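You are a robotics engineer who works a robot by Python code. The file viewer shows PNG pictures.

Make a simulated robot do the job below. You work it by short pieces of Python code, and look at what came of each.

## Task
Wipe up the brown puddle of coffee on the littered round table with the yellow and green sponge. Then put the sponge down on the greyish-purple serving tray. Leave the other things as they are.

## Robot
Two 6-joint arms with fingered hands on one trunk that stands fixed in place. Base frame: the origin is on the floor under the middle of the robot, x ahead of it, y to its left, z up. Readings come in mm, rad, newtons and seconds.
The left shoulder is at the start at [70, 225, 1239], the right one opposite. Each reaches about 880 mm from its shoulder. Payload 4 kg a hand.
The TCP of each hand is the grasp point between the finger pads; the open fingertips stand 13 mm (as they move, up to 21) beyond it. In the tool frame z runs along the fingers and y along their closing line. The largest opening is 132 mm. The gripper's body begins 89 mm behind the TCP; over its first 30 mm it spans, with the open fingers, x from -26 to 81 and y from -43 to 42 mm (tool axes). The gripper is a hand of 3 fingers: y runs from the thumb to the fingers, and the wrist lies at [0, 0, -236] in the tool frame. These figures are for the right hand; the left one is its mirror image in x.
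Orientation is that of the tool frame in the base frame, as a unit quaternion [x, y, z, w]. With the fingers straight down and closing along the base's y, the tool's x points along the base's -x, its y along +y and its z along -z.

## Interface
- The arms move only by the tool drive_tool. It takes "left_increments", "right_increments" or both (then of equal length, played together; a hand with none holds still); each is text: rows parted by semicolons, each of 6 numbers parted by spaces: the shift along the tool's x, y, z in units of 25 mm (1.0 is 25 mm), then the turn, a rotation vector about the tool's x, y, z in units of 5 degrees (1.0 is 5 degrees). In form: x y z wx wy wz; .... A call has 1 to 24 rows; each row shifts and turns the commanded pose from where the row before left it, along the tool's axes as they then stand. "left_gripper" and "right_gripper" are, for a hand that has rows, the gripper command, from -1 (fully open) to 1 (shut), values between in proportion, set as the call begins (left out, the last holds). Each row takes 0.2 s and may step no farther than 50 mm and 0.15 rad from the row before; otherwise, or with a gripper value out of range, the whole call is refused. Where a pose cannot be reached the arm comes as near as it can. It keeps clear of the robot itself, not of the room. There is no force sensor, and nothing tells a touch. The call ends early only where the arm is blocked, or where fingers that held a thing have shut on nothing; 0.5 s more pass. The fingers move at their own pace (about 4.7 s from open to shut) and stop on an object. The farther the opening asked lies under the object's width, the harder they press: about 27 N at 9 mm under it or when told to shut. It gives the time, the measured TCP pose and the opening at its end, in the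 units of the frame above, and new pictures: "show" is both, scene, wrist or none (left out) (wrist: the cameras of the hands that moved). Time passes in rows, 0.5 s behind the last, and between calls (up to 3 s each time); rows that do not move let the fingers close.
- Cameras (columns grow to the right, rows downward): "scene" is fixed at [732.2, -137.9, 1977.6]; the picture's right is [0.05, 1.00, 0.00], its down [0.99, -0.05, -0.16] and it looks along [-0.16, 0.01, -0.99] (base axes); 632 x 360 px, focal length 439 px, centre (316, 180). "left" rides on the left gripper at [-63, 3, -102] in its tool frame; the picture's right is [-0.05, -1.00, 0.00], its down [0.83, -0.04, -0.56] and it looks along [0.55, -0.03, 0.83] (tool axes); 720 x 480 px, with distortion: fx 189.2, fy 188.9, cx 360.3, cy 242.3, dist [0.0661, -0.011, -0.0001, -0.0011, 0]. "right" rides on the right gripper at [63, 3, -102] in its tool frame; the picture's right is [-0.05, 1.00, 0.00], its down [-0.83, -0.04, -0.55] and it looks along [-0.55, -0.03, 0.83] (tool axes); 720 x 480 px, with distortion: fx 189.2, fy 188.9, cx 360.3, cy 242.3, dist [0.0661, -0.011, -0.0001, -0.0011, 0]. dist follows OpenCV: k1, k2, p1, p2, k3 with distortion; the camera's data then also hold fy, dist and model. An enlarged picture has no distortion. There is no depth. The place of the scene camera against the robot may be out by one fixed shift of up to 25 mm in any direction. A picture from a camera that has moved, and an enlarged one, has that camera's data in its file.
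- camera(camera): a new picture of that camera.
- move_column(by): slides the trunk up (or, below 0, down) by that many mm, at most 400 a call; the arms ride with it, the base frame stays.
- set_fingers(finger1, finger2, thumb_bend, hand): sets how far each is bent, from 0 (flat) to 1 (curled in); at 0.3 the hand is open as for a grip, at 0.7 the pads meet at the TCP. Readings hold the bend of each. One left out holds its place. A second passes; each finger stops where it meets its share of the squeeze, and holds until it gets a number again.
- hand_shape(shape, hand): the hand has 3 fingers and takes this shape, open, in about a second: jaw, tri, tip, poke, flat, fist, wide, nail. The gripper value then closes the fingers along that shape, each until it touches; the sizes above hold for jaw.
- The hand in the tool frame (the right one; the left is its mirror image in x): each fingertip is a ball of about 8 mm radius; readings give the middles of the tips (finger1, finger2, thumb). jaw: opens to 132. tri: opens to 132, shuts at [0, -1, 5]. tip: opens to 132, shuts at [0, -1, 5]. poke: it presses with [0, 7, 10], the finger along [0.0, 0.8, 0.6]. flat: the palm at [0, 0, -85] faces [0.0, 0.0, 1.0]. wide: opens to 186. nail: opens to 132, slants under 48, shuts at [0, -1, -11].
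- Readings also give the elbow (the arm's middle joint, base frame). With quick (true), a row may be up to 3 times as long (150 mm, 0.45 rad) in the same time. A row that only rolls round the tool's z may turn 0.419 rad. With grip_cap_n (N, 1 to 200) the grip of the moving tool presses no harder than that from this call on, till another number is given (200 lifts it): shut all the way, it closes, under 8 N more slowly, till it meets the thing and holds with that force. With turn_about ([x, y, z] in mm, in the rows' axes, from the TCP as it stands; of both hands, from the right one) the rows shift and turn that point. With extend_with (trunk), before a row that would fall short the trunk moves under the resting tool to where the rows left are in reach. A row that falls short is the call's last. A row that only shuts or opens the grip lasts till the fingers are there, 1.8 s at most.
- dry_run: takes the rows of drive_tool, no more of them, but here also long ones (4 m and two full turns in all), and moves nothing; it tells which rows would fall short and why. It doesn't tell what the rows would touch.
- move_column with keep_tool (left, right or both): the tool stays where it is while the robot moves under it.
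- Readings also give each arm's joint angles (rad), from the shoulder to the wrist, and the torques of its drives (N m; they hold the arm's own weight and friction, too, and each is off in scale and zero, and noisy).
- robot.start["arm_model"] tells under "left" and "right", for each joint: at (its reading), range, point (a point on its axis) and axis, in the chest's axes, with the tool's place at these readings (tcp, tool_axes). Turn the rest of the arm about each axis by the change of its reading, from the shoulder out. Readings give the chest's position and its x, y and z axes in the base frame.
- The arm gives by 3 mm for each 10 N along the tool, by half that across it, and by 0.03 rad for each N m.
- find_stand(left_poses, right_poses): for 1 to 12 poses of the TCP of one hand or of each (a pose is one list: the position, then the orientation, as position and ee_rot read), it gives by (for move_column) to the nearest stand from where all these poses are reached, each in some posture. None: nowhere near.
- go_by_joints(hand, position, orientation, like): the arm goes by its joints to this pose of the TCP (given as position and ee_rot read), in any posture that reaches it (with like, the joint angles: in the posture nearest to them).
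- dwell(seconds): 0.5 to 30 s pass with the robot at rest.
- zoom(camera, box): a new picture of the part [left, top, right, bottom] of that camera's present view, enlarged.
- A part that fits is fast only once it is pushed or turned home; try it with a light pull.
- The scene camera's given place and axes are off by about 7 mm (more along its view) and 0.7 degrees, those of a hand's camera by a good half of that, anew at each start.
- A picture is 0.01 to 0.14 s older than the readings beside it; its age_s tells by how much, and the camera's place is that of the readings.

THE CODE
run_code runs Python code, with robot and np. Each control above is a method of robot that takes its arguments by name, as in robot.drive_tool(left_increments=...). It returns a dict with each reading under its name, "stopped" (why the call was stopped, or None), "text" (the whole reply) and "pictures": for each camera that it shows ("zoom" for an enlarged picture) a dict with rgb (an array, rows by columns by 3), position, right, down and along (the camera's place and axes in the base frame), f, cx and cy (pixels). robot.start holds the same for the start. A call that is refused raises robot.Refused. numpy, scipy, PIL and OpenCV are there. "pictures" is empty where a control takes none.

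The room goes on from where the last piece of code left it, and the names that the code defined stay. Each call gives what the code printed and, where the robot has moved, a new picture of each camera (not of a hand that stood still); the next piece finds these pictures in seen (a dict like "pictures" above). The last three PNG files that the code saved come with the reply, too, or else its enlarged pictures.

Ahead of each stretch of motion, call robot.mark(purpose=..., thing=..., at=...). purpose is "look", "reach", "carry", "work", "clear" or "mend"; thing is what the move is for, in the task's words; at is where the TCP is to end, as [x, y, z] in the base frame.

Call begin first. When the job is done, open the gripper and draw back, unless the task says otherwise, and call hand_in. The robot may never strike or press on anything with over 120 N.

Request:
begin()

```text
The code runs in /workdir/runs/start0.
t: 0.0
left_position: [541.0, 89.0, 1336.6]
left_ee_rot: [-0.003, 1.0, 0.0, 0.0]
left_finger_gap: 131.7
left_shape: jaw
left_bend: [0.3, 0.3, 0.3]
left_fingertips: [[-11.7, 73.6, 4.6], [12.3, 73.9, 4.8], [0.5, -75.3, 4.1]]
left_joint angles: [2.805, -0.279, 0.0, 1.117, 0.264, -1.653, 1.7]
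left_joint torques: [8.47, 2.74, 0.39, -7.58, 0.0, -0.05, 0.15]
left_elbow: [200.4, 137.7, 1521.4]
right_position: [506.0, -366.9, 1383.6]
right_ee_rot: [-0.003, 1.0, -0.001, 0.001]
right_finger_gap: 131.8
right_shape: jaw
right_bend: [0.3, 0.3, 0.3]
right_fingertips: [[12.0, 73.6, 5.2], [-11.9, 74.1, 5.1], [0.6, -75.2, 4.2]]
right_joint angles: [2.89, 0.286, 0.0, 1.079, -0.284, -1.773, -1.714]
right_joint torques: [12.31, -6.91, 0.13, -4.88, 0.13, -0.05, -0.01]
right_elbow: [175.7, -315.9, 1532.8]
trunk travel left (down, up): [-772.0, 68.0]
chest position: [24.7, 0.5, 1239.2]
chest axes: [[0.9998, 0.0, -0.0191], [0.0, 1.0, 0.0], [0.0191, 0.0, 0.9998]]
at 0 s; pictures: scene, right, left
```

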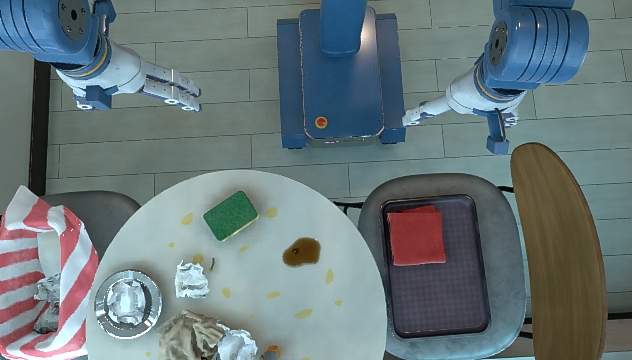

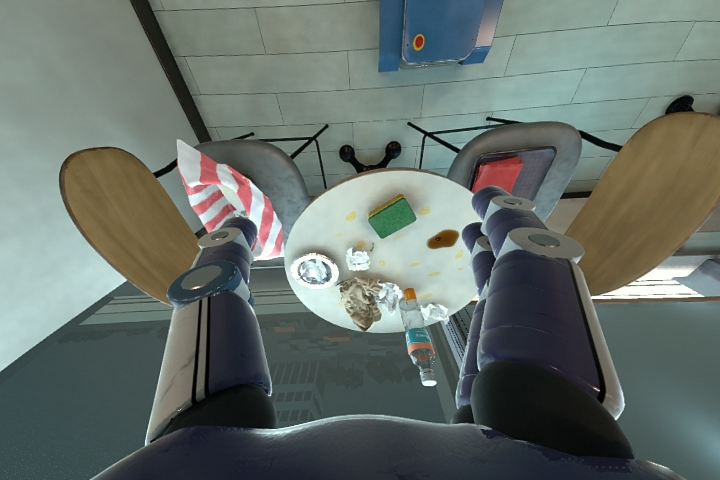

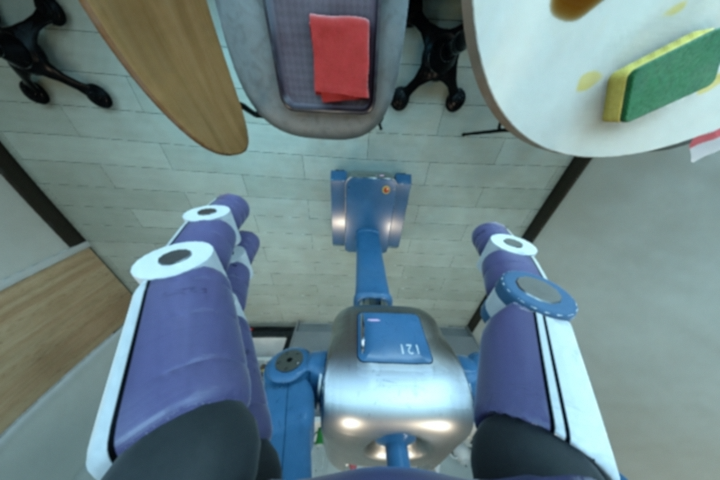

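```python
print(robot.start.keys())
for k,v in robot.start['pictures'].items():
    print(k,{a:(b if a!='rgb' else b.shape) for a,b in v.items()})
print(robot.start['arm_model'])
z1=robot.zoom(camera='scene',box=[180,170,340,290])
z2=robot.zoom(camera='scene',box=[350,170,550,360])
z3=robot.zoom(camera='right',box=[340,170,480,280])
for z in (z1,z2,z3):
    print({a:(b if a!='rgb' else b.shape) for a,b in z['pictures']['zoom'].items()})
```

```text
dict_keys(['stopped', 'text', 't', 'left_position', 'left_ee_rot', 'left_finger_gap', 'left_shape', 'left_bend', 'left_fingertips', 'left_joint angles', 'left_joint torques', 'left_elbow', 'right_position', 'right_ee_rot', 'right_finger_gap', 'right_shape', 'right_bend', 'right_fingertips', 'right_joint angles', 'right_joint torques', 'right_elbow', 'trunk travel left (down, up)', 'chest position', 'chest axes', 'pictures', 'arm_model'])
scene {'position': array([ 732.2, -137.9, 1977.6]), 'right': array([0.0533, 0.9986, 0.    ]), 'down': array([ 0.9863, -0.0526, -0.1563]), 'along': array([-0.156 ,  0.0083, -0.9877]), 'f': 439.0, 'cx': 316.0, 'cy': 180.0, 'age_s': 0.089, 'rgb': (360, 632, 3)}
right {'position': array([ 444.2, -363.8, 1485.1]), 'right': array([ 0.0465,  0.9989, -0.0027]), 'down': array([ 0.8305, -0.0372,  0.5559]), 'along': array([ 0.5552, -0.0281, -0.8312]), 'f': 189.2, 'cx': 360.3, 'cy': 242.3, 'fy': 188.9, 'dist': array([ 0.0661, -0.011 , -0.0001, -0.0011,  0.    ]), 'model': 'radial', 'age_s': 0.107, 'rgb': (480, 720, 3)}
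left {'position': array([ 603.2,   93.9, 1438. ]), 'right': array([ 0.0575, -0.9983,  0.    ]), 'down': array([-0.8305, -0.0478,  0.555 ]), 'along': array([-0.5542, -0.0319, -0.8319]), 'f': 189.2, 'cx': 360.3, 'cy': 242.3, 'fy': 188.9, 'dist': array([ 0.0661, -0.011 , -0.0001, -0.0011,  0.    ]), 'model': 'radial', 'age_s': 0.099, 'rgb': (480, 720, 3)}
{'left': {'at': [2.80527, -0.28013, 0.0, 1.11684, 0.26389, -1.65335, 1.69908], 'range': [[-1.15192, 2.96706], [-0.40143, 2.56563], [0.0, 0.0], [0.03491, 2.51327], [-2.86234, 2.86234], [-2.00713, 2.00713], [-3.00197, 3.00197]], 'point': [[46.3, 155.1, 1.3], [46.3, 225.1, 1.3], [75.3, 198.3, 89.7], [171.5, 135.9, 286.5], [267.2, 116.1, 327.4], [479.9, 90.0, 353.3], [482.0, 89.9, 298.4]], 'axis': [[0.0, -1.0, 0.0], [-0.9501, 0.0, 0.312], [0.0, 0.0, 0.0], [0.0862, 0.961, 0.2626], [-0.9853, 0.1212, -0.12], [-0.1216, -0.9926, -0.0038], [-0.0379, 0.0008, 0.9993]], 'slides': [False, False, False, False, False, False, False], 'tcp': [488.8, 89.8, 117.1], 'tool_axes': [[-0.9993, -0.0063, -0.0379], [-0.0063, 1.0, -0.001], [0.0379, -0.0008, -0.9993]]}, 'right': {'at': [2.89061, 0.28693, 0.0, 1.07914, -0.28379, -1.7736, -1.71322], 'range': [[-1.15192, 2.96706], [-0.40143, 2.56563], [0.0, 0.0], [0.03491, 2.51327], [-2.86234, 2.86234], [-2.00713, 2.00713], [-3.00197, 3.00197]], 'point': [[46.3, -154.9, 1.3], [46.3, -224.9, 1.4], [67.6, -252.3, 91.7], [146.6, -316.2, 295.6], [236.3, -337.2, 347.7], [444.0, -366.1, 399.1], [446.1, -366.2, 344.1]], 'axis': [[0.0, -1.0, 0.0], [0.9732, 0.0, -0.2298], [0.0, 0.0, 0.0], [0.065, 0.9592, 0.2753], [0.962, -0.1336, 0.2381], [-0.1366, -0.9906, -0.0036], [0.0378, -0.0016, -0.9993]], 'slides': [False, False, False, False, False, False, False], 'tcp': [452.9, -366.4, 162.9], 'tool_axes': [[-0.9993, -0.0053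, -0.0378], [-0.0052, 1.0, -0.0018], [0.0378, -0.0016, -0.9993]]}}
{'position': array([ 732.2, -137.9, 1977.6]), 'right': array([0.0533, 0.9986, 0.    ]), 'down': array([ 0.9863, -0.0526, -0.1563]), 'along': array([-0.156 ,  0.0083, -0.9877]), 'f': 1317.0, 'cx': 484.0, 'cy': 30.0, 'age_s': 0.089, 'rgb': (360, 632, 3)}
{'position': array([ 732.2, -137.9, 1977.6]), 'right': array([0.0533, 0.9986, 0.    ]), 'down': array([ 0.9863, -0.0526, -0.1563]), 'along': array([-0.156 ,  0.0083, -0.9877]), 'f': 831.8, 'cx': 62.1, 'cy': 18.9, 'age_s': 0.089, 'rgb': (360, 632, 3)}
{'position': array([ 444.2, -363.8, 1485.1]), 'right': array([ 0.0465,  0.9989, -0.0027]), 'down': array([ 0.8305, -0.0372,  0.5559]), 'along': array([ 0.5552, -0.0281, -0.8312]), 'f': 834.7, 'cx': 146.2, 'cy': 316.1, 'age_s': 0.107, 'rgb': (482, 720, 3)}
at 0 s; pictures: 002_zoom.png, 003_zoom.png, 004_zoom.png
```

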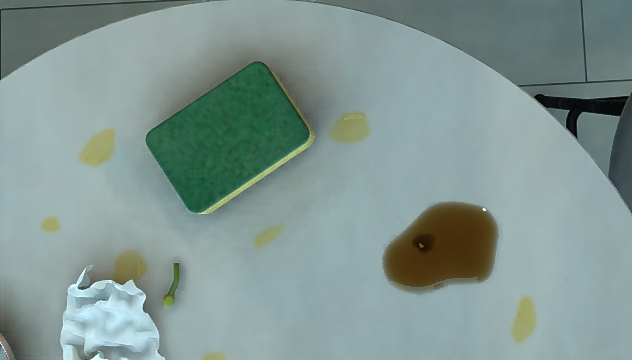

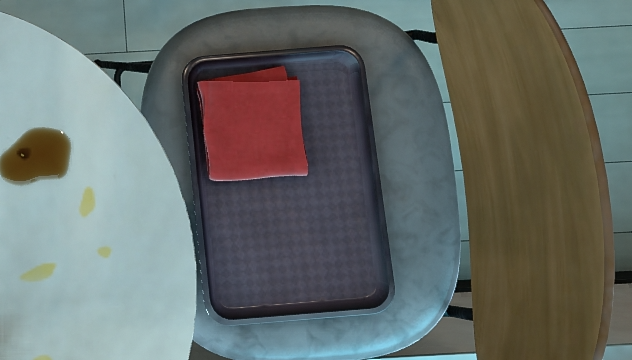

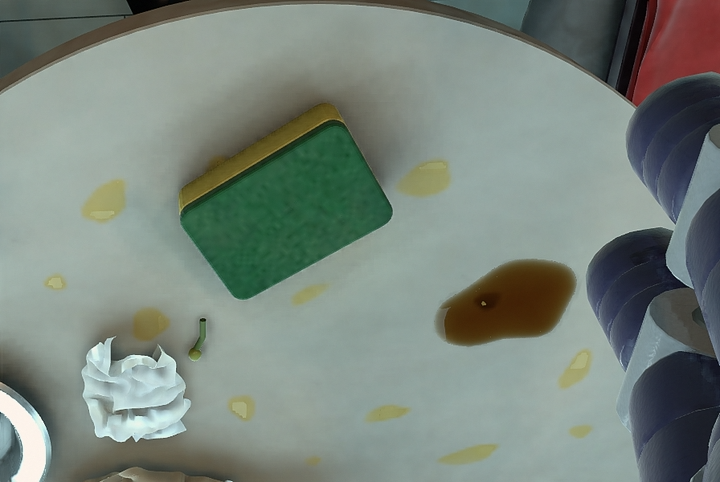

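```python
z4=robot.zoom(camera='left',box=[530,0,720,140])
z5=robot.zoom(camera='left',box=[230,0,430,140])
z6=robot.zoom(camera='right',box=[440,110,600,230])
for z in (z4,z5,z6):
    print({a:(b if a!='rgb' else b.shape) for a,b in z['pictures']['zoom'].items()})
```

```text
{'position': array([ 603.2,   93.9, 1438. ]), 'right': array([ 0.0575, -0.9983,  0.    ]), 'down': array([-0.8305, -0.0478,  0.555 ]), 'along': array([-0.5542, -0.0319, -0.8319]), 'f': 680.6, 'cx': -502.5, 'cy': 818.5, 'age_s': 0.099, 'rgb': (482, 720, 3)}
{'position': array([ 603.2,   93.9, 1438. ]), 'right': array([ 0.0575, -0.9983,  0.    ]), 'down': array([-0.8305, -0.0478,  0.555 ]), 'along': array([-0.5542, -0.0319, -0.8319]), 'f': 706.0, 'cx': 465.7, 'cy': 846.2, 'age_s': 0.099, 'rgb': (482, 720, 3)}
{'position': array([ 444.2, -363.8, 1485.1]), 'right': array([ 0.0465,  0.9989, -0.0027]), 'down': array([ 0.8305, -0.0372,  0.5559]), 'along': array([ 0.5552, -0.0281, -0.8312]), 'f': 784.0, 'cx': -265.1, 'cy': 529.9, 'age_s': 0.107, 'rgb': (482, 720, 3)}
at 0 s; pictures: 005_zoom.png, 006_zoom.png, 007_zoom.png
```

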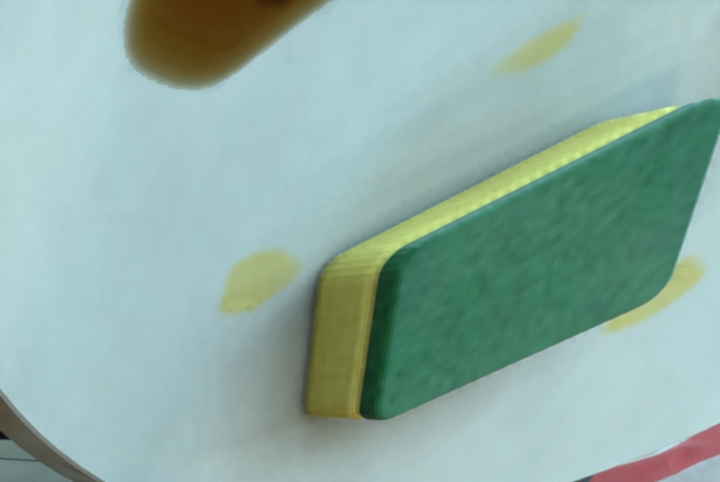

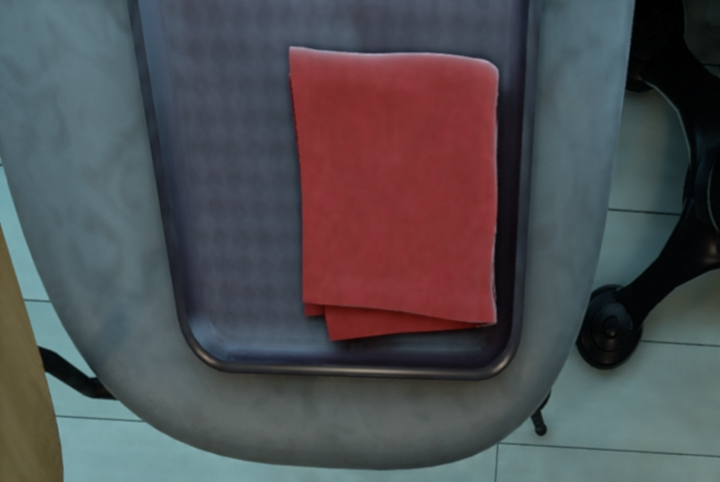

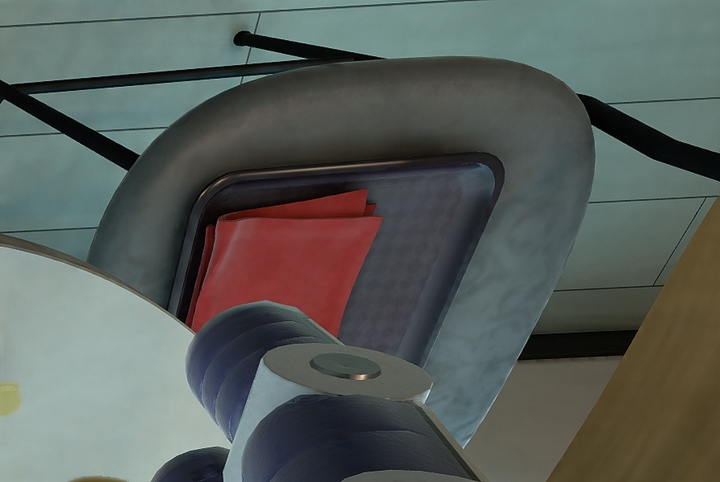

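```python
Z=lambda z:z['pictures']['zoom']
def ray(p,u,v):
    d=p['right']*(u-p['cx'])/p['f']+p['down']*(v-p['cy'])/p.get('fy',p['f'])+p['along']
    return np.array(p['position'],float),d/np.linalg.norm(d)
def tri(*rs):
    A=np.zeros((3,3));b=np.zeros(3)
    for o,d in rs:
        M=np.eye(3)-np.outer(d,d);A+=M;b+=M@o
    x=np.linalg.solve(A,b)
    return x.round(1),[round(float(np.linalg.norm(np.cross(x-o,d))),1) for o,d in rs]
def onz(p,u,v,z):
    o,d=ray(p,u,v);return (o+d*(z-o[2])/d[2]).round(1)
S1,S2,R1,L1,L2,R2=[Z(z) for z in (z1,z2,z3,z4,z5,z6)]
pts={'stainA':((350,128),(426,178),(259,281)),
'stainB':((269,236),(310,294),(540,48)),
'sp_near(top)':((262,61),(340,119),(374,421)),
'sp_left(+y)':((312,137),(394,214),(400,254)),
'sp_far':((196,215),(242,301),(725,95)),
'sp_right':((145,138),(179,213),(668,292)),
}
for k,(s,r,l) in pts.items():
    print(k,'SRL',tri(ray(S1,*s),ray(R1,*r),ray(L1,*l)),'RL',tri(ray(R1,*r),ray(L1,*l)),'SR',tri(ray(S1,*s),ray(R1,*r)),'SL',tri(ray(S1,*s),ray(L1,*l)))
print('puddle dot',tri(ray(S1,423,243),ray(R1,487,300)))
print('stem',tri(ray(S1,169,299),ray(R1,195,354)))
pts={'nap1':((299,80),(382,217),(303,302)),'nap2':((285,66),(367,189),(331,340)),'nap3':((198,82),(217,220),(496,323))}
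for k,(s,r,l) in pts.items():
    print(k,'SRL',tri(ray(S2,*s),ray(R2,*r),ray(L2,*l)),'RL',tri(ray(R2,*r),ray(L2,*l)),'SR',tri(ray(S2,*s),ray(R2,*r)),'SL',tri(ray(S2,*s),ray(L2,*l)))
```

```text
stainA SRL (array([ 648. , -225.3, 1068. ]), [4.2, 8.3, 4.6]) RL (array([ 645.3, -224.2, 1070.4]), [6.2, 6.2]) SR (array([ 647.9, -223.2, 1057.8]), [5.3, 5.3]) SL (array([ 651.7, -226.2, 1071.8]), [0.7, 0.7])
stainB SRL (array([ 719.7, -283.1, 1067.7]), [3.4, 7.5, 4.6]) RL (array([ 716.9, -281.6, 1070. ]), [5.8, 5.8]) SR (array([ 720.6, -282.1, 1057.5]), [4.4, 4.4]) SL (array([ 722.5, -283.9, 1071.8]), [0.4, 0.4])
sp_near(top) SRL (array([ 601.6, -280.7, 1097.1]), [4.6, 8.5, 4.8]) RL (array([ 598.8, -279.9, 1099.5]), [6.3, 6.3]) SR (array([ 601.4, -279.2, 1083.7]), [5.0, 5.0]) SL (array([ 605.8, -280.5, 1102. ]), [1.2, 1.2])
sp_left(+y) SRL (array([ 655.1, -248.4, 1096.3]), [4.2, 8.7, 5.2]) RL (array([ 652.2, -247.4, 1098.7]), [6.7, 6.7]) SR (array([ 655.3, -246.5, 1084.7]), [5.2, 5.2]) SL (array([ 658.9, -248.8, 1101.2]), [0.8, 0.8])
sp_far SRL (array([ 703.4, -326.4, 1097.6]), [3.6, 7.4, 4.5]) RL (array([ 700.4, -324.8, 1100. ]), [5.6, 5.6]) SR (array([ 704.8, -326. , 1086.4]), [4.1, 4.1]) SL (array([ 706.2, -326.8, 1102. ]), [0.8, 0.8])
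sp_right SRL (array([ 649.7, -360.1, 1097.4]), [4.4, 9.2, 6.0]) RL (array([ 646.5, -358.7, 1100.2]), [7.3, 7.3]) SR (array([ 650.8, -360.7, 1080.4]), [4.4, 4.4]) SL (array([ 653.7, -359.1, 1104. ]), [1.0, 1.0])
puddle dot (array([ 729.9, -175.7, 1058.8]), [5.5, 5.5])
stem (array([ 760.4, -351.8, 1059.6]), [3.5, 3.5])
nap1 SRL (array([642.6, 231.2, 707. ]), [3.1, 6.0, 2.9]) RL (array([641.1, 231.2, 709.3]), [4.4, 4.4]) SR (array([641.4, 232.7, 705.1]), [4.5, 4.5]) SL (array([645.3, 230.5, 704.4]), [0.4, 0.4])
nap2 SRL (array([618.8, 212. , 700.8]), [3.3, 6.4, 3.5]) RL (array([616.7, 210.3, 705. ]), [4.8, 4.8]) SR (array([617.9, 216. , 695.2]), [4.6, 4.6]) SL (array([622. , 209.2, 707.2]), [1.1, 1.1])
nap3 SRL (array([637.4,  73.7, 714.3]), [3.2, 6.6, 3.9]) RL (array([635.3,  72.7, 718.1]), [5.1, 5.1]) SR (array([636.6,  77.9, 706. ]), [4.4, 4.4]) SL (array([640.6,  71.8, 723.5]), [0.9, 0.9])
at 0 s; pictures: none, as the robot has not moved
```

```python
import cv2
from scipy.spatial.transform import Rotation as Rot
from scipy.optimize import least_squares
P=robot.start['pictures']
def rayd(p,u,v):
    if 'dist' in p:
        K=np.array([[p['f'],0,p['cx']],[0,p['fy'],p['cy']],[0,0,1.]])
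        xy=cv2.undistortPointsIter(np.array([[[u,v]]],float),K,np.array(p['dist'],float),None,None,(3,200,1e-10))[0,0]
        d=p['right']*xy[0]+p['down']*xy[1]+p['along']
        return np.array(p['position'],float),d/np.linalg.norm(d)
    return ray(p,u,v)
sc=P['scene']
E=np.array([onz(sc,u,v,1070)[:2] for u,v in [(237,170),(300,183),(350,220),(380,275),(386,330),(140,207),(100,262),(87,330)]])
r=least_squares(lambda c:np.linalg.norm(E-c[:2],axis=1)-c[2],[850,-300,300]);print('table',r.x,r.fun)
print('tray',[onz(S2,u,v,715) for u,v in [(180,58),(360,43),(397,310),(207,323)]])
print('napkin',[onz(S2,u,v,708) for u,v in [(198,82),(299,80),(308,176),(210,181)]])
print('chair back tip',tri(rayd(sc,530,142),rayd(P['left'],228,155),rayd(P['right'],690,112)), tri(rayd(sc,530,142),rayd(P['left'],228,155)))
print('puddle',[onz(S1,u,v,1070) for u,v in [(383,260),(415,293),(488,280),(498,225),(480,204),(440,202),(410,225)]])
print(z1['text'])
c=robot.camera(camera='scene');print(c.keys())
```

```text
table [ 856.14680365 -303.63787284  298.87569404] [-1.40053195 -1.32801995  0.36363817  0.83018206  0.12174063  2.10413585
  1.2654621  -1.95660689]
tray [array([602.7,  49.1, 715. ]), array([594.3, 325.8, 715. ]), array([987.3, 336.8, 715. ]), array([990.6,  59.1, 715. ])]
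napkin [array([640.1,  74.8, 708. ]), array([645.3, 229.1, 708. ]), array([789.7, 228.5, 708. ]), array([789.2,  81.1, 708. ])]
chair back tip (array([494.8, 415.1, 905.2]), [2.6, 4.5, 2.3]) (array([508.7, 377.1, 974.4]), [1.7, 1.7])
puddle [array([ 743.1, -207.2, 1070. ]), array([ 766.2, -186.5, 1070. ]), array([ 760.2, -136.7, 1070. ]), array([ 723.8, -127.9, 1070. ]), array([ 708.9, -139.4, 1070. ]), array([ 706.1, -166.6, 1070. ]), array([ 720.6, -187.8, 1070. ])]
3.00 times; it has an f, cx and cy of its own
dict_keys(['stopped', 'text', 'taken', 'pictures'])
at 0 s; pictures: none, as the robot has not moved
```

```python
AM=robot.start['arm_model']
def fk(side,q):
    m=AM[side];R=np.eye(3);t=np.zeros(3);pts=[]
    for i in range(7):
        p=np.array(m['point'][i]);a=np.array(m['axis'][i])
        pts.append(R@p+t)
        Ri=Rot.from_rotvec(a*(q[i]-m['at'][i])).as_matrix()
        t=R@(p-Ri@p)+t;R=R@Ri
    return R@np.array(m['tcp'])+t,R@np.array(m['tool_axes']).T,np.array(pts)
for s in ('left','right'):
    p=np.array(AM[s]['point']);print(s,np.linalg.norm(np.diff(p,axis=0),axis=1),np.linalg.norm(p[3]-p[1]),np.linalg.norm(p[5]-p[3]))
    for e in (0.035,0.2,0.3,0.4,0.5,0.6):
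        q=list(AM[s]['at']);q[3]=e;pp=fk(s,q)[2];print(e,np.linalg.norm(pp[5]-pp[1]))
R0=np.diag([-1.,1,-1])
def ori(yaw,tilt,flip=False):
    R=Rot.from_euler('z',yaw,degrees=True).as_matrix()@Rot.from_euler('y',-tilt,degrees=True).as_matrix()@R0
    if flip:R=R@np.diag([-1.,-1,1])
    return R
def pose(p,R):return list(map(float,p))+list(map(float,Rot.from_matrix(R).as_quat()))
def fs(side,ps):
    try:
        r=robot.find_stand(**{side+'_poses':ps});return r['text']
    except robot.Refused as e:return 'REF '+str(e)
for t in (20,30,40,50):
    print(t,'L sponge',fs('left',[pose([652,-304,1087],ori(-58,t))]))
    print(t,'L puddle',fs('left',[pose([750,-190,1087],ori(-32,t))]))
    print(t,'L tray',fs('left',[pose([850,190,720],ori(0,t))]))
    print(t,'R sponge',fs('right',[pose([652,-304,1087],ori(32,t))]))
    print(t,'R tray',fs('right',[pose([840,130,720],ori(25,t))]))
```

```text
left [ 70.          96.81838668 227.76839113 105.94026619 215.85483548
  54.94024026] 323.99185174939197 318.87240394866404
0.035 641.0155657707063
0.2 642.8500928296517
0.3 641.8335788914977
0.4 639.2130617475405
0.5 634.9950920051566
0.6 629.1902135296382
right [ 70.00007143  96.73954724 227.81444204 105.83713904 215.90845282
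  55.04016715] 323.95897888467306 318.8244344462952
0.035 640.9278941264558
0.2 642.7698360845562
0.3 641.7577251386406
0.4 639.1415293572106
0.5 634.9277896621493
0.6 629.1270411436656
20 L sponge by: None
20 L puddle by: None
20 L tray by: None
20 R sponge by: 0.0
20 R tray by: None
30 L sponge by: None
30 L puddle by: None
30 L tray by: None
30 R sponge by: 0.0
30 R tray by: None
40 L sponge by: None
40 L puddle by: None
40 L tray by: None
40 R sponge by: 0.0
40 R tray by: None
50 L sponge by: None
50 L puddle by: None
50 L tray by: -300.0
50 R sponge by: 0.0
50 R tray by: None
at 0 s; pictures: scene
```

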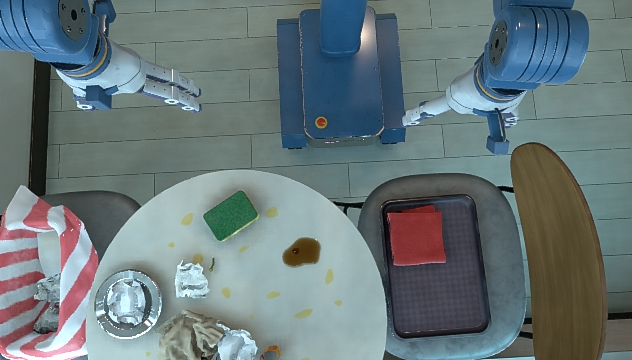

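```python
for t in (60,70,80):
    print(t,'R tray',fs('right',[pose([840,135,725],ori(32,t,True))]),fs('right',[pose([830,125,725],ori(32,t,True))]))
for t in (10,15,20,25):
    print(t,'R wipe',fs('right',[pose([735,y,1098],ori(0,t)) for y in (-260,-165,-85)]), fs('right',[pose([720,-125,1098],ori(-45,t))]))
for t in (30,35,40,45):
    print(t,'L pick',[fs('left',[pose([715,-120,1098],ori(y,t))]) for y in (-30,-45,-60)],'L tray',[fs('left',[pose([x,190,730],ori(0,t))]) for x in (815,830,845)])
for t in (0,10,20,30):
    print(t,'L strip',[fs('left',[pose([x,270,730],ori(0,t))]) for x in (680,720,760)])
zz=robot.zoom(camera='scene',box=[375,185,505,345])
zz2=robot.zoom(camera='right',box=[320,250,480,400])
```

```text
60 R tray by: None by: None
70 R tray by: None by: None
80 R tray by: None by: None
10 R wipe by: None by: None
15 R wipe by: None by: None
20 R wipe by: 0.0 by: None
25 R wipe by: 0.0 by: None
30 L pick ['by: None', 'by: None', 'by: None'] L tray ['by: None', 'by: None', 'by: None']
35 L pick ['by: None', 'by: None', 'by: None'] L tray ['by: -300.0', 'by: None', 'by: None']
40 L pick ['by: None', 'by: None', 'by: None'] L tray ['by: -300.0', 'by: -300.0', 'by: None']
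45 L pick ['by: None', 'by: None', 'by: None'] L tray ['by: -300.0', 'by: -300.0', 'by: -300.0']
0 L strip ['by: None', 'by: None', 'by: None']
10 L strip ['by: -200.0', 'by: None', 'by: None']
20 L strip ['by: -300.0', 'by: -300.0', 'by: None']
30 L strip ['by: -200.0', 'by: -300.0', 'by: -300.0']
at 0 s; pictures: scene, 080_zoom.png, 081_zoom.png
```

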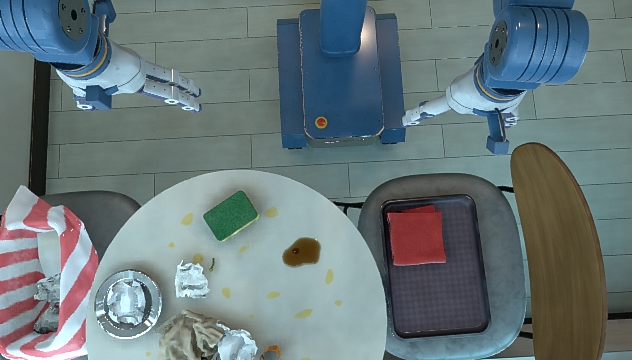

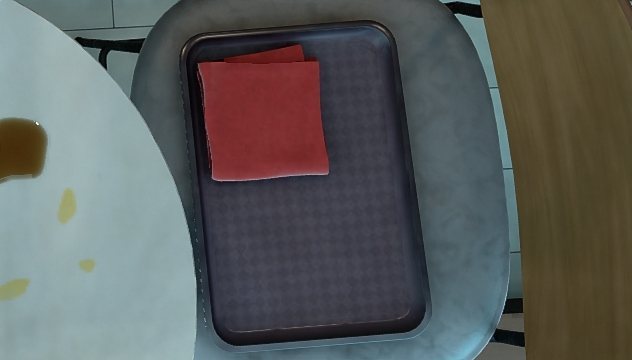

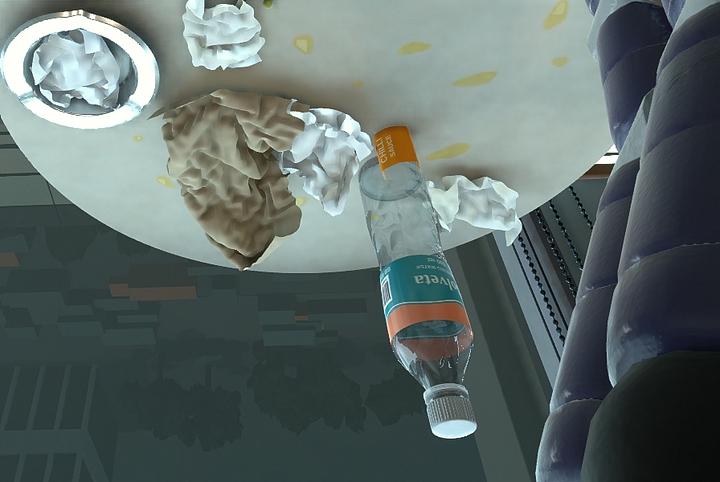

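```python
st=robot.start
def chest_eff(r,side):
    p,R,_=fk(side,r[side+'_joint angles'])
    Rm=Rot.from_quat(r[side+'_ee_rot']).as_matrix()
    Rc=Rm@R.T;return np.array(r[side+'_position'])-Rc@p,Rc
for s in ('left','right'):
    t,Rc=chest_eff(st,s);print(t,Rot.from_matrix(Rc).as_rotvec())
CH=(np.array([48.,0,1238.5]),Rot.from_rotvec([0,0.038,0]).as_matrix())
idx=[0,1,3,4,5,6]
def ik(side,p,R,q0=None,dz=0,lim=False):
    q0=np.array(AM[side]['at'] if q0 is None else q0,float)
    def f(x):
        q=np.zeros(7);q[idx]=x
        a,B,_=fk(side,q)
        return np.r_[CH[0]+[0.019*dz,0,dz]+CH[1]@a-p,200*Rot.from_matrix(CH[1]@B@R.T).as_rotvec()]
    r=least_squares(f,q0[idx]);q=np.zeros(7);q[idx]=r.x
    return q.round(2),round(float(np.linalg.norm(r.fun)),1)
def cur(r,side):return np.array(r[side+'_position'],float),Rot.from_quat(r[side+'_ee_rot']).as_matrix()
def rows_of(p0,R0_,ps):
    out=[];p,R=np.array(p0,float),R0_
    for p1,R1_ in ps:
        d=R.T@(np.array(p1)-p)/25;w=np.degrees(Rot.from_matrix(R.T@R1_).as_rotvec())/5
        out.append(' '.join('%.4f'%x for x in np.r_[d,w]));p,R=np.array(p1,float),R1_
    return '; '.join(out)
def dry(side,r,ps):
    try:return robot.dry_run(**{side+'_increments':rows_of(*cur(r,side),ps)})['text']
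    except robot.Refused as e:return 'REF '+str(e)
for p,y,t in [((715,-120,1098),-45,45),((715,-120,1098),-60,45),((700,-110,1098),-60,45),((680,-130,1098),-70,45),((730,-90,1098),-50,45)]:
    print(p,y,t,ik('left',np.array(p),ori(y,t)));print(dry('left',st,[(p,ori(y,t))]))
print(ik('right',np.array([735,-85,1098]),ori(0,15)),ik('right',np.array([735,-85,1098]),ori(0,20)),ik('right',np.array([720,-125,1098]),ori(-45,20)))
print(dry('right',st,[([720,-125,1098],ori(-45,20))]))
print(dry('right',st,[([735,-85,1098],ori(0,15))]))
```

```text
[ 4.78224419e+01 -4.12107005e-02  1.23790988e+03] [ 0.00200685  0.03782001 -0.00162491]
[ 4.73460210e+01 -4.33619581e-01  1.23743103e+03] [ 0.00080404  0.03589719 -0.00021311]
(715, -120, 1098) -45 45 (array([ 2.34, -0.53,  0.  ,  1.26,  1.34, -0.53,  0.26]), 0.0)
left hand would fall short: row 1 (row 1: the arm would meet the robot's body; short by 328.0 mm and 0.995 rad; no clear posture reaches the last pose from here; it does with the tool turned by [-0.454, -0.07, -0.262] rad about the base axes; with extend_with the robot looks for a place from which the rows are in reach)
left fingertips at the last pose, as now bent (base frame): [[774.0, -76.0, 1104.0], [762.0, -64.0, 1087.0], [662.0, -174.0, 1096.0]]
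(715, -120, 1098) -60 45 (array([ 2.24, -0.42,  0.  ,  1.12,  1.21, -0.72,  0.11]), 0.0)
left hand would fall short: row 1 (row 1: the arm would meet the robot's body; short by 323.0 mm and 1.152 rad; no clear posture reaches the last pose from here; with extend_with the robot looks for a place from which the rows are in reach)
left fingertips at the last pose, as now bent (base frame): [[783.0, -93.0, 1104.0], [775.0, -78.0, 1087.0], [650.0, -159.0, 1096.0]]
(700, -110, 1098) -60 45 (array([ 2.3 , -0.43,  0.  ,  1.24,  1.3 , -0.72,  0.02]), 0.0)
left hand would fall short: row 1 (row 1: the arm would meet the robot's body; short by 310.0 mm and 1.152 rad; no clear posture reaches the last pose from here; it does with the tool turned by [-0.227, 0.017, -0.14] rad about the base axes; with extend_with the robot looks for a place from which the rows are in reach)
left fingertips at the last pose, as now bent (base frame): [[768.0, -83.0, 1104.0], [760.0, -68.0, 1087.0], [635.0, -149.0, 1096.0]]
(680, -130, 1098) -70 45 (array([ 2.27, -0.43,  0.  ,  1.18,  1.27, -0.84, -0.06]), 0.0)
left hand would fall short: row 1 (row 1: the arm would meet the robot's body; short by 314.0 mm and 1.292 rad; no clear posture reaches the last pose from here; it does with the tool turned by [-0.489, -0.175, 0.0] rad about the base axes; with extend_with the robot looks for a place from which the rows are in reach)
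left fingertips at the last pose, as now bent (base frame): [[752.0, -115.0, 1104.0], [746.0, -99.0, 1087.0], [609.0, -158.0, 1096.0]]
(730, -90, 1098) -50 45 (array([ 2.28, -0.42,  0.  ,  1.21,  1.25, -0.6 ,  0.18]), 0.0)
left hand would fall short: row 1 (row 1: the arm would meet the robot's body; short by 311.0 mm and 1.03 rad; the last pose is in reach with the trunk moved by -250.0 mm; with extend_with the robot looks for a place from which the rows are in reach)
left fingertips at the last pose, as now bent (base frame): [[793.0, -51.0, 1104.0], [782.0, -38.0, 1087.0], [673.0, -140.0, 1096.0]]
(array([ 2.2 , -0.26,  0.  ,  0.9 ,  0.1 , -1.01, -1.38]), 0.0) (array([ 2.28, -0.28,  0.  ,  1.06,  0.12, -0.84, -1.39]), 0.0) (array([ 2.23, -0.3 ,  0.  ,  0.96, -0.14, -1.05, -0.47]), 0.0)
every row is in reach
right fingertips at the last pose, as now bent (base frame): [[764.0, -66.0, 1089.0], [780.0, -82.0, 1097.0], [667.0, -179.0, 1094.0]]
every row is in reach
right fingertips at the last pose, as now bent (base frame): [[724.0, -11.0, 1090.0], [747.0, -11.0, 1096.0], [735.0, -160.0, 1094.0]]
at 0 s; pictures: scene
```

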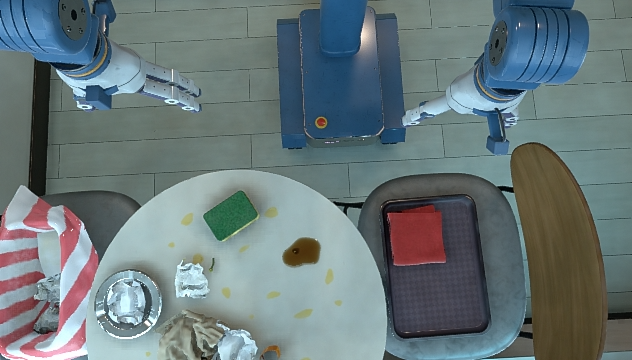

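```python
TC=np.array([854.,-303]);
for c in [(720,-105),(740,-90),(760,-80),(780,-72)]:
    print('centre',c,'edge dist',round(298-np.linalg.norm(np.array(c)-TC)))
    for y in (-50,-60,-70):
        for t in (40,45):
            RL=ori(y,t);p=np.r_[c,1086]-RL[:,2]*11
            RR=ori(y+90,20);pr=np.r_[c,1086]-RR[:,2]*13
            print('  ',y,t,ik('left',p,RL)[0],dry('left',st,[(p,RL)]).split('\n')[0][:230].replace('left hand would fall short: row 1 (row 1:',''))
        print('     R',ik('right',pr,RR)[0],dry('right',st,[(pr,RR)]).split('\n')[0][:200])
```

```text
centre (720, -105) edge dist 59
   -50 40 [ 2.3  -0.46  0.    1.18  1.09 -0.63  0.37]  the arm would meet the robot's body; short by 316.0 mm and 0.995 rad; no clear posture reaches the last pose from here; it does with the tool turned by [-0.471, -0.017, -0.244] rad about t
   -50 45 [ 2.32 -0.46  0.    1.28  1.34 -0.59  0.12]  the arm would meet the robot's body; short by 314.0 mm and 1.03 rad; no clear posture reaches the last pose from here; it does with the tool turned by [-0.454, -0.035, -0.262] rad about th
     R [ 2.31 -0.14  0.    1.15  0.37 -0.87 -2.35] every row is in reach
   -60 40 [ 2.23 -0.4   0.    1.08  1.03 -0.76  0.25]  the arm would meet the robot's body; short by 311.0 mm and 1.082 rad; no clear posture reaches the last pose from here; it does with the tool turned by [-0.454, -0.262, 0.0] rad about the 
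   -60 45 [ 2.24 -0.39  0.    1.16  1.23 -0.72  0.05]  the arm would meet the robot's body; short by 310.0 mm and 1.134 rad; no clear posture reaches the last pose from here; it does with the tool turned by [-0.454, -0.262, 0.0] rad about the 
     R [ 2.34 -0.17  0.    1.19  0.33 -0.82 -2.15] every row is in reach
   -70 40 [ 2.13 -0.34  0.    0.92  0.94 -0.91  0.17]  the arm would meet the robot's body; short by 306.0 mm and 1.204 rad; another posture of the arm reaches the last pose; with extend_with the robot looks for a place from which the rows are
   -70 45 [ 2.15 -0.33  0.    1.    1.1  -0.88  0.02]  the arm would meet the robot's body; short by 303.0 mm and 1.239 rad; another posture of the arm reaches the last pose; with extend_with the robot looks for a place from which the rows are
     R [ 2.35 -0.2   0.    1.22  0.28 -0.78 -1.92] every row is in reach
centre (740, -90) edge dist 56
   -50 40 [ 2.24 -0.4   0.    1.09  0.99 -0.65  0.42]  the arm would meet the robot's body; short by 312.0 mm and 0.977 rad; the last pose is in reach with the trunk moved by -200.0 mm; with extend_with the robot looks for a place from which t
   -50 45 [ 2.26 -0.4   0.    1.19  1.23 -0.6   0.18]  the arm would meet the robot's body; short by 312.0 mm and 1.03 rad; the last pose is in reach with the trunk moved by -250.0 mm; with extend_with the robot looks for a place from which th
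     R [ 2.23 -0.15  0.    0.99  0.34 -0.94 -2.3 ] every row is in reach
   -60 40 [ 2.16 -0.34  0.    0.97  0.94 -0.79  0.3 ]  the arm would meet the robot's body; short by 308.0 mm and 1.065 rad; another posture of the arm reaches the last pose; with extend_with the robot looks for a place from which the rows are
   -60 45 [ 2.18 -0.33  0.    1.06  1.13 -0.74  0.11]  the arm would meet the robot's body; short by 305.0 mm and 1.117 rad; another posture of the arm reaches the last pose; with extend_with the robot looks for a place from which the rows are
     R [ 2.26 -0.18  0.    1.04  0.31 -0.88 -2.09] every row is in reach
   -70 40 [ 2.05 -0.29  0.    0.78  0.86 -0.96  0.23]  the arm would meet the robot's body; short by 300.0 mm and 1.169 rad; another posture of the arm reaches the last pose; with extend_with the robot looks for a place from which the rows are
   -70 45 [ 2.08 -0.28  0.    0.87  1.01 -0.91  0.08]  the arm would meet the robot's body; short by 295.0 mm and 1.187 rad; another posture of the arm reaches the last pose; with extend_with the robot looks for a place from which the rows are
     R [ 2.27 -0.21  0.    1.07  0.25 -0.84 -1.87] every row is in reach
centre (760, -80) edge dist 56
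   -50 40 [ 2.17 -0.36  0.    0.97  0.88 -0.68  0.48]  the arm would meet the robot's body; short by 314.0 mm and 0.96 rad; the last pose is in reach with the trunk moved by 50.0 mm; with extend_with the robot looks for a place from which the 
   -50 45 [ 2.2  -0.35  0.    1.08  1.11 -0.62  0.25]  the arm would meet the robot's body; short by 313.0 mm and 1.012 rad; the last pose is in reach with the trunk moved by 50.0 mm; with extend_with the robot looks for a place from which the
     R [ 2.13 -0.16  0.    0.8   0.31 -1.02 -2.24] every row is in reach
   -60 40 [ 2.08 -0.3   0.    0.82  0.84 -0.84  0.37]  the arm would meet the robot's body; short by 307.0 mm and 1.047 rad; another posture of the arm reaches the last pose; with extend_with the robot looks for a place from which the rows are
   -60 45 [ 2.11 -0.29  0.    0.93  1.03 -0.78  0.18]  the arm would meet the robot's body; short by 303.0 mm and 1.082 rad; another posture of the arm reaches the last pose; with extend_with the robot looks for a place from which the rows are
     R [ 2.16 -0.19  0.    0.87  0.27 -0.96 -2.04] every row is in reach
   -70 40 [ 1.94 -0.26  0.    0.56  0.77 -1.04  0.31]  the arm would meet the robot's body; short by 297.0 mm and 1.134 rad; no clear posture reaches the last pose from here; with extend_with the robot looks for a place from which the rows are
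   -70 45 [ 1.98 -0.24  0.    0.69  0.92 -0.97  0.16]  the arm would meet the robot's body; short by 290.0 mm and 1.134 rad; another posture of the arm reaches the last pose; with extend_with the robot looks for a place from which the rows are
     R [ 2.18 -0.21  0.    0.9   0.22 -0.92 -1.82] every row is in reach
centre (780, -72) edge dist 55
   -50 40 [ 2.08 -0.32  0.    0.83  0.78 -0.73  0.56]  the arm would meet the robot's body; short by 316.0 mm and 0.942 rad; another posture of the arm reaches the last pose; with extend_with the robot looks for a place from which the rows are
   -50 45 [ 2.12 -0.31  0.    0.95  1.   -0.65  0.34]  the arm would meet the robot's body; short by 314.0 mm and 0.995 rad; another posture of the arm reaches the last pose; with extend_with the robot looks for a place from which the rows are
     R [ 1.99 -0.16  0.    0.53  0.26 -1.14 -2.19] right hand would fall short: row 1 (row 1: the arm is stretched; short by 27.0 mm and 0.035 rad; no clear posture reaches the last pose from here; it does with the tool turned by [0.332, -0.401, 0.0] 
   -60 40 [ 1.97 -0.27  0.    0.62  0.74 -0.91  0.45]  the arm would meet the robot's body; short by 307.0 mm and 1.012 rad; no clear posture reaches the last pose from here; it does with the tool turned by [-0.087, -0.209, 0.122] rad about th
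   -60 45 [ 2.02 -0.26  0.    0.77  0.92 -0.82  0.27]  the arm would meet the robot's body; short by 302.0 mm and 1.065 rad; another posture of the arm reaches the last pose; with extend_with the robot looks for a place from which the rows are
     R [ 2.04 -0.19  0.    0.63  0.22 -1.06 -1.99] right hand would fall short: row 1 (row 1: the arm is stretched; short by 11.0 mm and 0.017 rad; no clear posture reaches the last pose from here; it does with the tool turned by [0.122, -0.227, 0.0] 
   -70 40 [ 1.74 -0.23  0.    0.19  0.66 -1.17  0.44]  the arm would meet the robot's body; short by 293.0 mm and 1.1 rad; no clear posture reaches the last pose from here; it does with the tool turned by [-0.244, -0.401, 0.244] rad about the 
   -70 45 [ 1.81 -0.21  0.    0.37  0.8  -1.08  0.3 ]  the arm would meet the robot's body; short by 281.0 mm and 1.065 rad; no clear posture reaches the last pose from here; it does with the tool turned by [-0.262, -0.367, 0.262] rad about th
     R [ 2.07 -0.21  0.    0.68  0.17 -1.02 -1.78] right hand would fall short: row 1 (row 1: the arm is stretched; short by 4.0 mm and 0.0 rad; the last pose is in reach with the trunk moved by 50.0 mm; with extend_with the robot looks for a place fr
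at 0 s; pictures: scene
```

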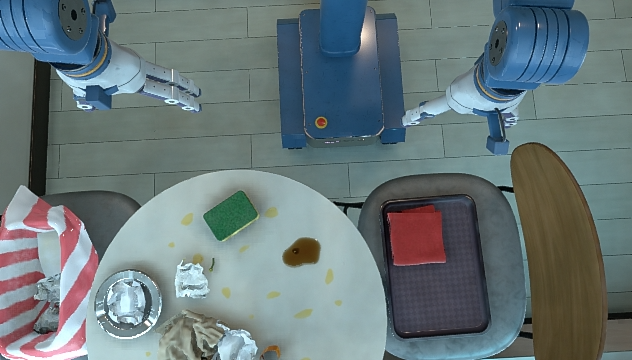

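```python
def fkb(side,q,dz=0):
    a,B,pts=fk(side,q);o=CH[0]+[0.019*dz,0,dz]
    return o+CH[1]@a,CH[1]@B,o+pts@CH[1].T
for c in [(735,-95),(750,-87)]:
  for y,t in [(-58,42),(-64,42),(-70,42)]:
    RL=ori(y,t);p=np.r_[c,1086]-RL[:,2]*11
    pre=p-RL[:,2]*60+[0,0,25]
    via=(np.array([640,60,1250.]),ori(y*0.5,t*0.5))
    print(c,y,t,ik('left',*via)[0],ik('left',pre,RL)[0],ik('left',p,RL)[0])
    print('   ',dry('left',st,[via,(pre,RL),(p,RL),(p+[-10,20,50],RL),([720,160,1130],ori(0,t)),([720,180,900],ori(0,t))]))
Rg=ori(-58,20);pg=np.array([652,-304,1086])-Rg[:,2]*13
print(dry('right',st,[(pg+[0,0,90],Rg),(pg,Rg),(pg+[0,0,25],Rg),([732,-255,1120],ori(0,20)),([732,-255,1098],ori(0,20)),([732,-85,1098],ori(0,20)),([745,-85,1098],ori(28,20))]))
print(ik('right',pg,Rg))
```

```text
(735, -95) -58 42 [ 2.73 -0.29  0.    1.33  0.45 -1.04  1.07] [ 2.4  -0.32  0.    1.21  1.04 -0.82  0.22] [ 2.2  -0.37  0.    1.06  1.05 -0.73  0.23]
    left hand would fall short: row 2, 3, 4, 5 (row 2: the arm would meet the robot's body; short by 129.0 mm and 0.489 rad; another posture of the arm reaches the last pose; with extend_with the robot looks for a place from which the rows are in reach)
left fingertips at the last pose, as now bent (base frame): [[731.0, 254.0, 905.0], [713.0, 254.0, 889.0], [722.0, 105.0, 898.0]]
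(735, -95) -64 42 [ 2.72 -0.28  0.    1.33  0.46 -1.05  1.01] [ 2.34 -0.28  0.    1.11  0.99 -0.91  0.18] [ 2.15 -0.33  0.    0.97  1.   -0.82  0.19]
    left hand would fall short: row 2, 3, 4, 5 (row 2: the arm would meet the robot's body; short by 92.0 mm and 0.384 rad; another posture of the arm reaches the last pose; with extend_with the robot looks for a place from which the rows are in reach)
left fingertips at the last pose, as now bent (base frame): [[731.0, 254.0, 905.0], [713.0, 254.0, 888.0], [722.0, 105.0, 897.0]]
(735, -95) -70 42 [ 2.72 -0.27  0.    1.32  0.46 -1.06  0.95] [ 2.26 -0.24  0.    0.98  0.93 -1.01  0.15] [ 2.08 -0.3   0.    0.85  0.94 -0.92  0.16]
    every row is in reach
left fingertips at the last pose, as now bent (base frame): [[731.0, 254.0, 905.0], [713.0, 254.0, 888.0], [722.0, 105.0, 897.0]]
(750, -87) -58 42 [ 2.73 -0.29  0.    1.33  0.45 -1.04  1.07] [ 2.35 -0.29  0.    1.13  0.98 -0.84  0.26] [ 2.15 -0.33  0.    0.97  0.98 -0.75  0.28]
    left hand would fall short: row 2, 3, 4, 5 (row 2: the arm would meet the robot's body; short by 116.0 mm and 0.436 rad; another posture of the arm reaches the last pose; with extend_with the robot looks for a place from which the rows are in reach)
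left fingertips at the last pose, as now bent (base frame): [[731.0, 254.0, 905.0], [713.0, 254.0, 889.0], [722.0, 105.0, 898.0]]
(750, -87) -64 42 [ 2.72 -0.28  0.    1.33  0.46 -1.05  1.01] [ 2.28 -0.25  0.    1.02  0.93 -0.93  0.22] [ 2.09 -0.3   0.    0.86  0.93 -0.85  0.24]
    every row is in reach
left fingertips at the last pose, as now bent (base frame): [[731.0, 254.0, 905.0], [713.0, 254.0, 888.0], [722.0, 105.0, 897.0]]
(750, -87) -70 42 [ 2.72 -0.27  0.    1.32  0.46 -1.06  0.95] [ 2.2  -0.22  0.    0.87  0.88 -1.05  0.19] [ 2.01 -0.27  0.    0.72  0.87 -0.97  0.21]
    every row is in reach
left fingertips at the last pose, as now bent (base frame): [[731.0, 254.0, 905.0], [713.0, 254.0, 888.0], [722.0, 105.0, 897.0]]
every row is in reach
right fingertips at the last pose, as now bent (base frame): [[701.0, -24.0, 1089.0], [721.0, -13.0, 1097.0], [780.0, -150.0, 1094.0]]
(array([ 2.47,  0.02,  0.  ,  1.45, -0.41, -0.85, -0.32]), 0.0)
at 0 s; pictures: scene
```

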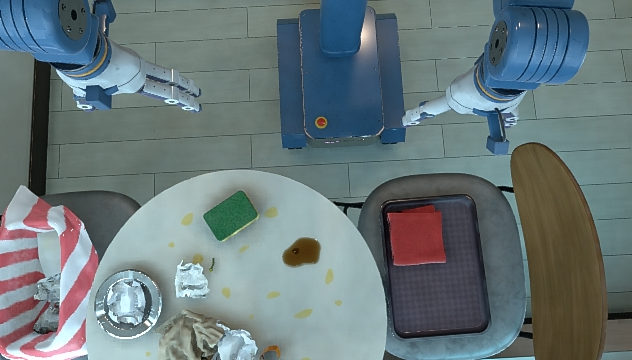

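```python
from scipy.interpolate import PchipInterpolator
from scipy.spatial.transform import Slerp
CMD={s:cur(st,s) for s in ('left','right')}
def path(start,wps,step=35,rstep=0.11,n=None,ease=0.6):
    W=[start]+[(np.array(p,float),R) for p,R in wps]
    L=[max(np.linalg.norm(b[0]-a[0])/step,Rot.from_matrix(a[1].T@b[1]).magnitude()/rstep,1e-3) for a,b in zip(W,W[1:])]
    s=np.r_[0,np.cumsum(L)]
    if n is None:n=max(2,int(np.ceil(s[-1]*(1+0.5*ease))))
    u=np.arange(1,n+1)/n;u=(1-ease)*u+ease*(3*u**2-2*u**3);u=np.clip(u*s[-1],0,s[-1])
    pp=PchipInterpolator(s,np.array([w[0] for w in W]))(u)
    rr=Slerp(s,Rot.from_matrix(np.array([w[1] for w in W])))(u).as_matrix()
    return list(zip(pp,rr))
LOG=[]
def show(r,sides):
    print('t',r['t'],'stopped',r['stopped'],'chest',r.get('chest position'),r['chest axes'][0])
    for s in sides:
        p,R=cur(r,s)
        print(s,p,'err',(p-CMD[s][0]).round(1),np.degrees(Rot.from_matrix(R@CMD[s][1].T).as_rotvec()).round(2),'gap',r[s+'_finger_gap'],'tips',r[s+'_fingertips'],'\n  q',r[s+'_joint angles'],'tau',r[s+'_joint torques'])
def drive(left=None,right=None,**kw):
    a={};sides=[]
    for s,ps in (('left',left),('right',right)):
        if ps is not None:a[s+'_increments']=rows_of(*CMD[s],ps);sides.append(s)
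    r=robot.drive_tool(**a,**kw)
    for s,ps in (('left',left),('right',right)):
        if ps is not None:CMD[s]=(np.array(ps[-1][0],float),ps[-1][1])
    show(r,sides);LOG.append(r)
    if r['stopped']:
        print(r['text'])
        for s in sides:CMD[s]=cur(r,s)
    return r
def dryp(side,ps):
    return robot.dry_run(**{side+'_increments':rows_of(*CMD[side],ps)})['text']
pre=pg-Rg[:,2]*55
ps=path(CMD['right'],[(pre,Rg)])
t=dryp('right',ps);print(len(ps),t)
if t.startswith('every'):
    robot.mark(purpose='reach',thing='yellow and green sponge',at=pg.round(1).tolist())
    r=drive(right=ps,right_gripper=-0.5)
    print(r['text'])
```

```text
13 every row is in reach
right fingertips at the last pose, as now bent (base frame): [[696.0, -237.0, 1141.0], [708.0, -256.0, 1149.0], [575.0, -325.0, 1146.0]]
t 3.9 stopped None chest [24.5, 0.5, 1239.2] [0.9998, 0.0, -0.0189]
right [ 638.6 -284.5 1151. ] err [-1.1 -0.2  1.1] [-0.11  0.06  0.17] gap 97.2 tips [[12.0, 56.6, 5.1], [-11.5, 57.1, 5.1], [-0.3, -58.1, 4.2]] 
  q [2.567, -0.026, 0.0, 1.445, -0.344, -0.948, -0.365] tau [17.68, -1.01, 0.34, -5.38, -0.07, 0.04, -0.03]
t: 3.9
left_position: [539.8, 90.0, 1336.6]
left_ee_rot: [-0.004, 1.0, -0.001, -0.001]
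left_finger_gap: 131.7
left_shape: jaw
left_bend: [0.3, 0.3, 0.3]
left_fingertips: [[-11.7, 73.6, 4.6], [12.3, 73.9, 4.8], [0.5, -75.3, 4.1]]
left_joint angles: [2.806, -0.279, 0.0, 1.119, 0.264, -1.653, 1.7]
left_joint torques: [8.74, 2.93, 0.21, -7.52, 0.05, -0.04, 0.12]
left_elbow: [201.0, 139.3, 1520.3]
right_position: [638.6, -284.5, 1151.0]
right_ee_rot: [0.476, 0.862, -0.085, 0.152]
right_finger_gap: 97.2
right_shape: jaw
right_bend: [0.4, 0.4, 0.41]
right_fingertips: [[12.0, 56.6, 5.1], [-11.5, 57.1, 5.1], [-0.3, -58.1, 4.2]]
right_joint angles: [2.567, -0.026, 0.0, 1.445, -0.344, -0.948, -0.365]
right_joint torques: [17.68, -1.01, 0.34, -5.38, -0.07, 0.04, -0.03]
right_elbow: [269.5, -217.4, 1493.8]
right joints allow a turn about the tool's z of: [3.316, -2.618]
trunk travel left (down, up): [-772.0, 68.0]
chest position: [24.5, 0.5, 1239.2]
chest axes: [[0.9998, 0.0, -0.0189], [0.0, 1.0, 0.0001], [0.0189, -0.0001, 0.9998]]
at 4 s; pictures: scene, right
```

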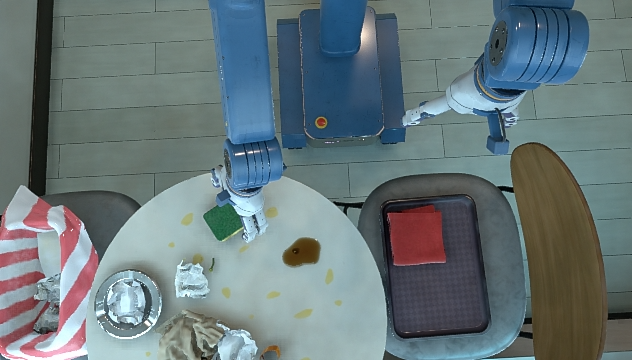

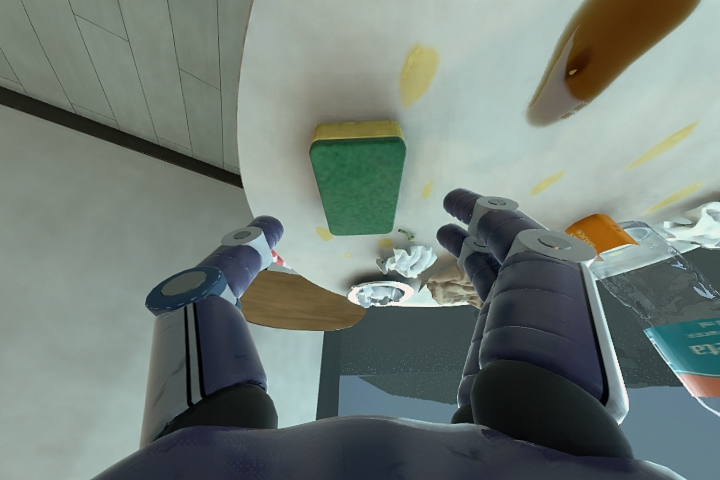

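```python
r_pre=r;seen_pre=dict(seen)
R3=Z(robot.zoom(camera='right',box=[270,105,450,250]))
R4=Z(robot.zoom(camera='right',box=[360,20,620,260]))
R5=Z(robot.zoom(camera='right',box=[230,160,510,300]))
for p in (R3,R4,R5):print({a:b for a,b in p.items() if a!='rgb'})
```

```text
{'position': array([ 591.8, -203.2, 1225.2]), 'right': array([0.8715, 0.4902, 0.0149]), 'down': array([ 0.2794, -0.5212,  0.8064]), 'along': array([ 0.403 , -0.6987, -0.5911]), 'f': 645.9, 'cx': 360.4, 'cy': 455.6, 'age_s': 0.115}
{'position': array([ 591.8, -203.2, 1225.2]), 'right': array([0.8715, 0.4902, 0.0149]), 'down': array([ 0.2794, -0.5212,  0.8064]), 'along': array([ 0.403 , -0.6987, -0.5911]), 'f': 401.9, 'cx': 103.4, 'cy': 444.4, 'age_s': 0.115}
{'position': array([ 591.8, -203.2, 1225.2]), 'right': array([0.8715, 0.4902, 0.0149]), 'down': array([ 0.2794, -0.5212,  0.8064]), 'along': array([ 0.403 , -0.6987, -0.5911]), 'f': 501.6, 'cx': 335.5, 'cy': 272.7, 'age_s': 0.115}
at 4 s; pictures: 139_zoom.png, 140_zoom.png, 141_zoom.png
```

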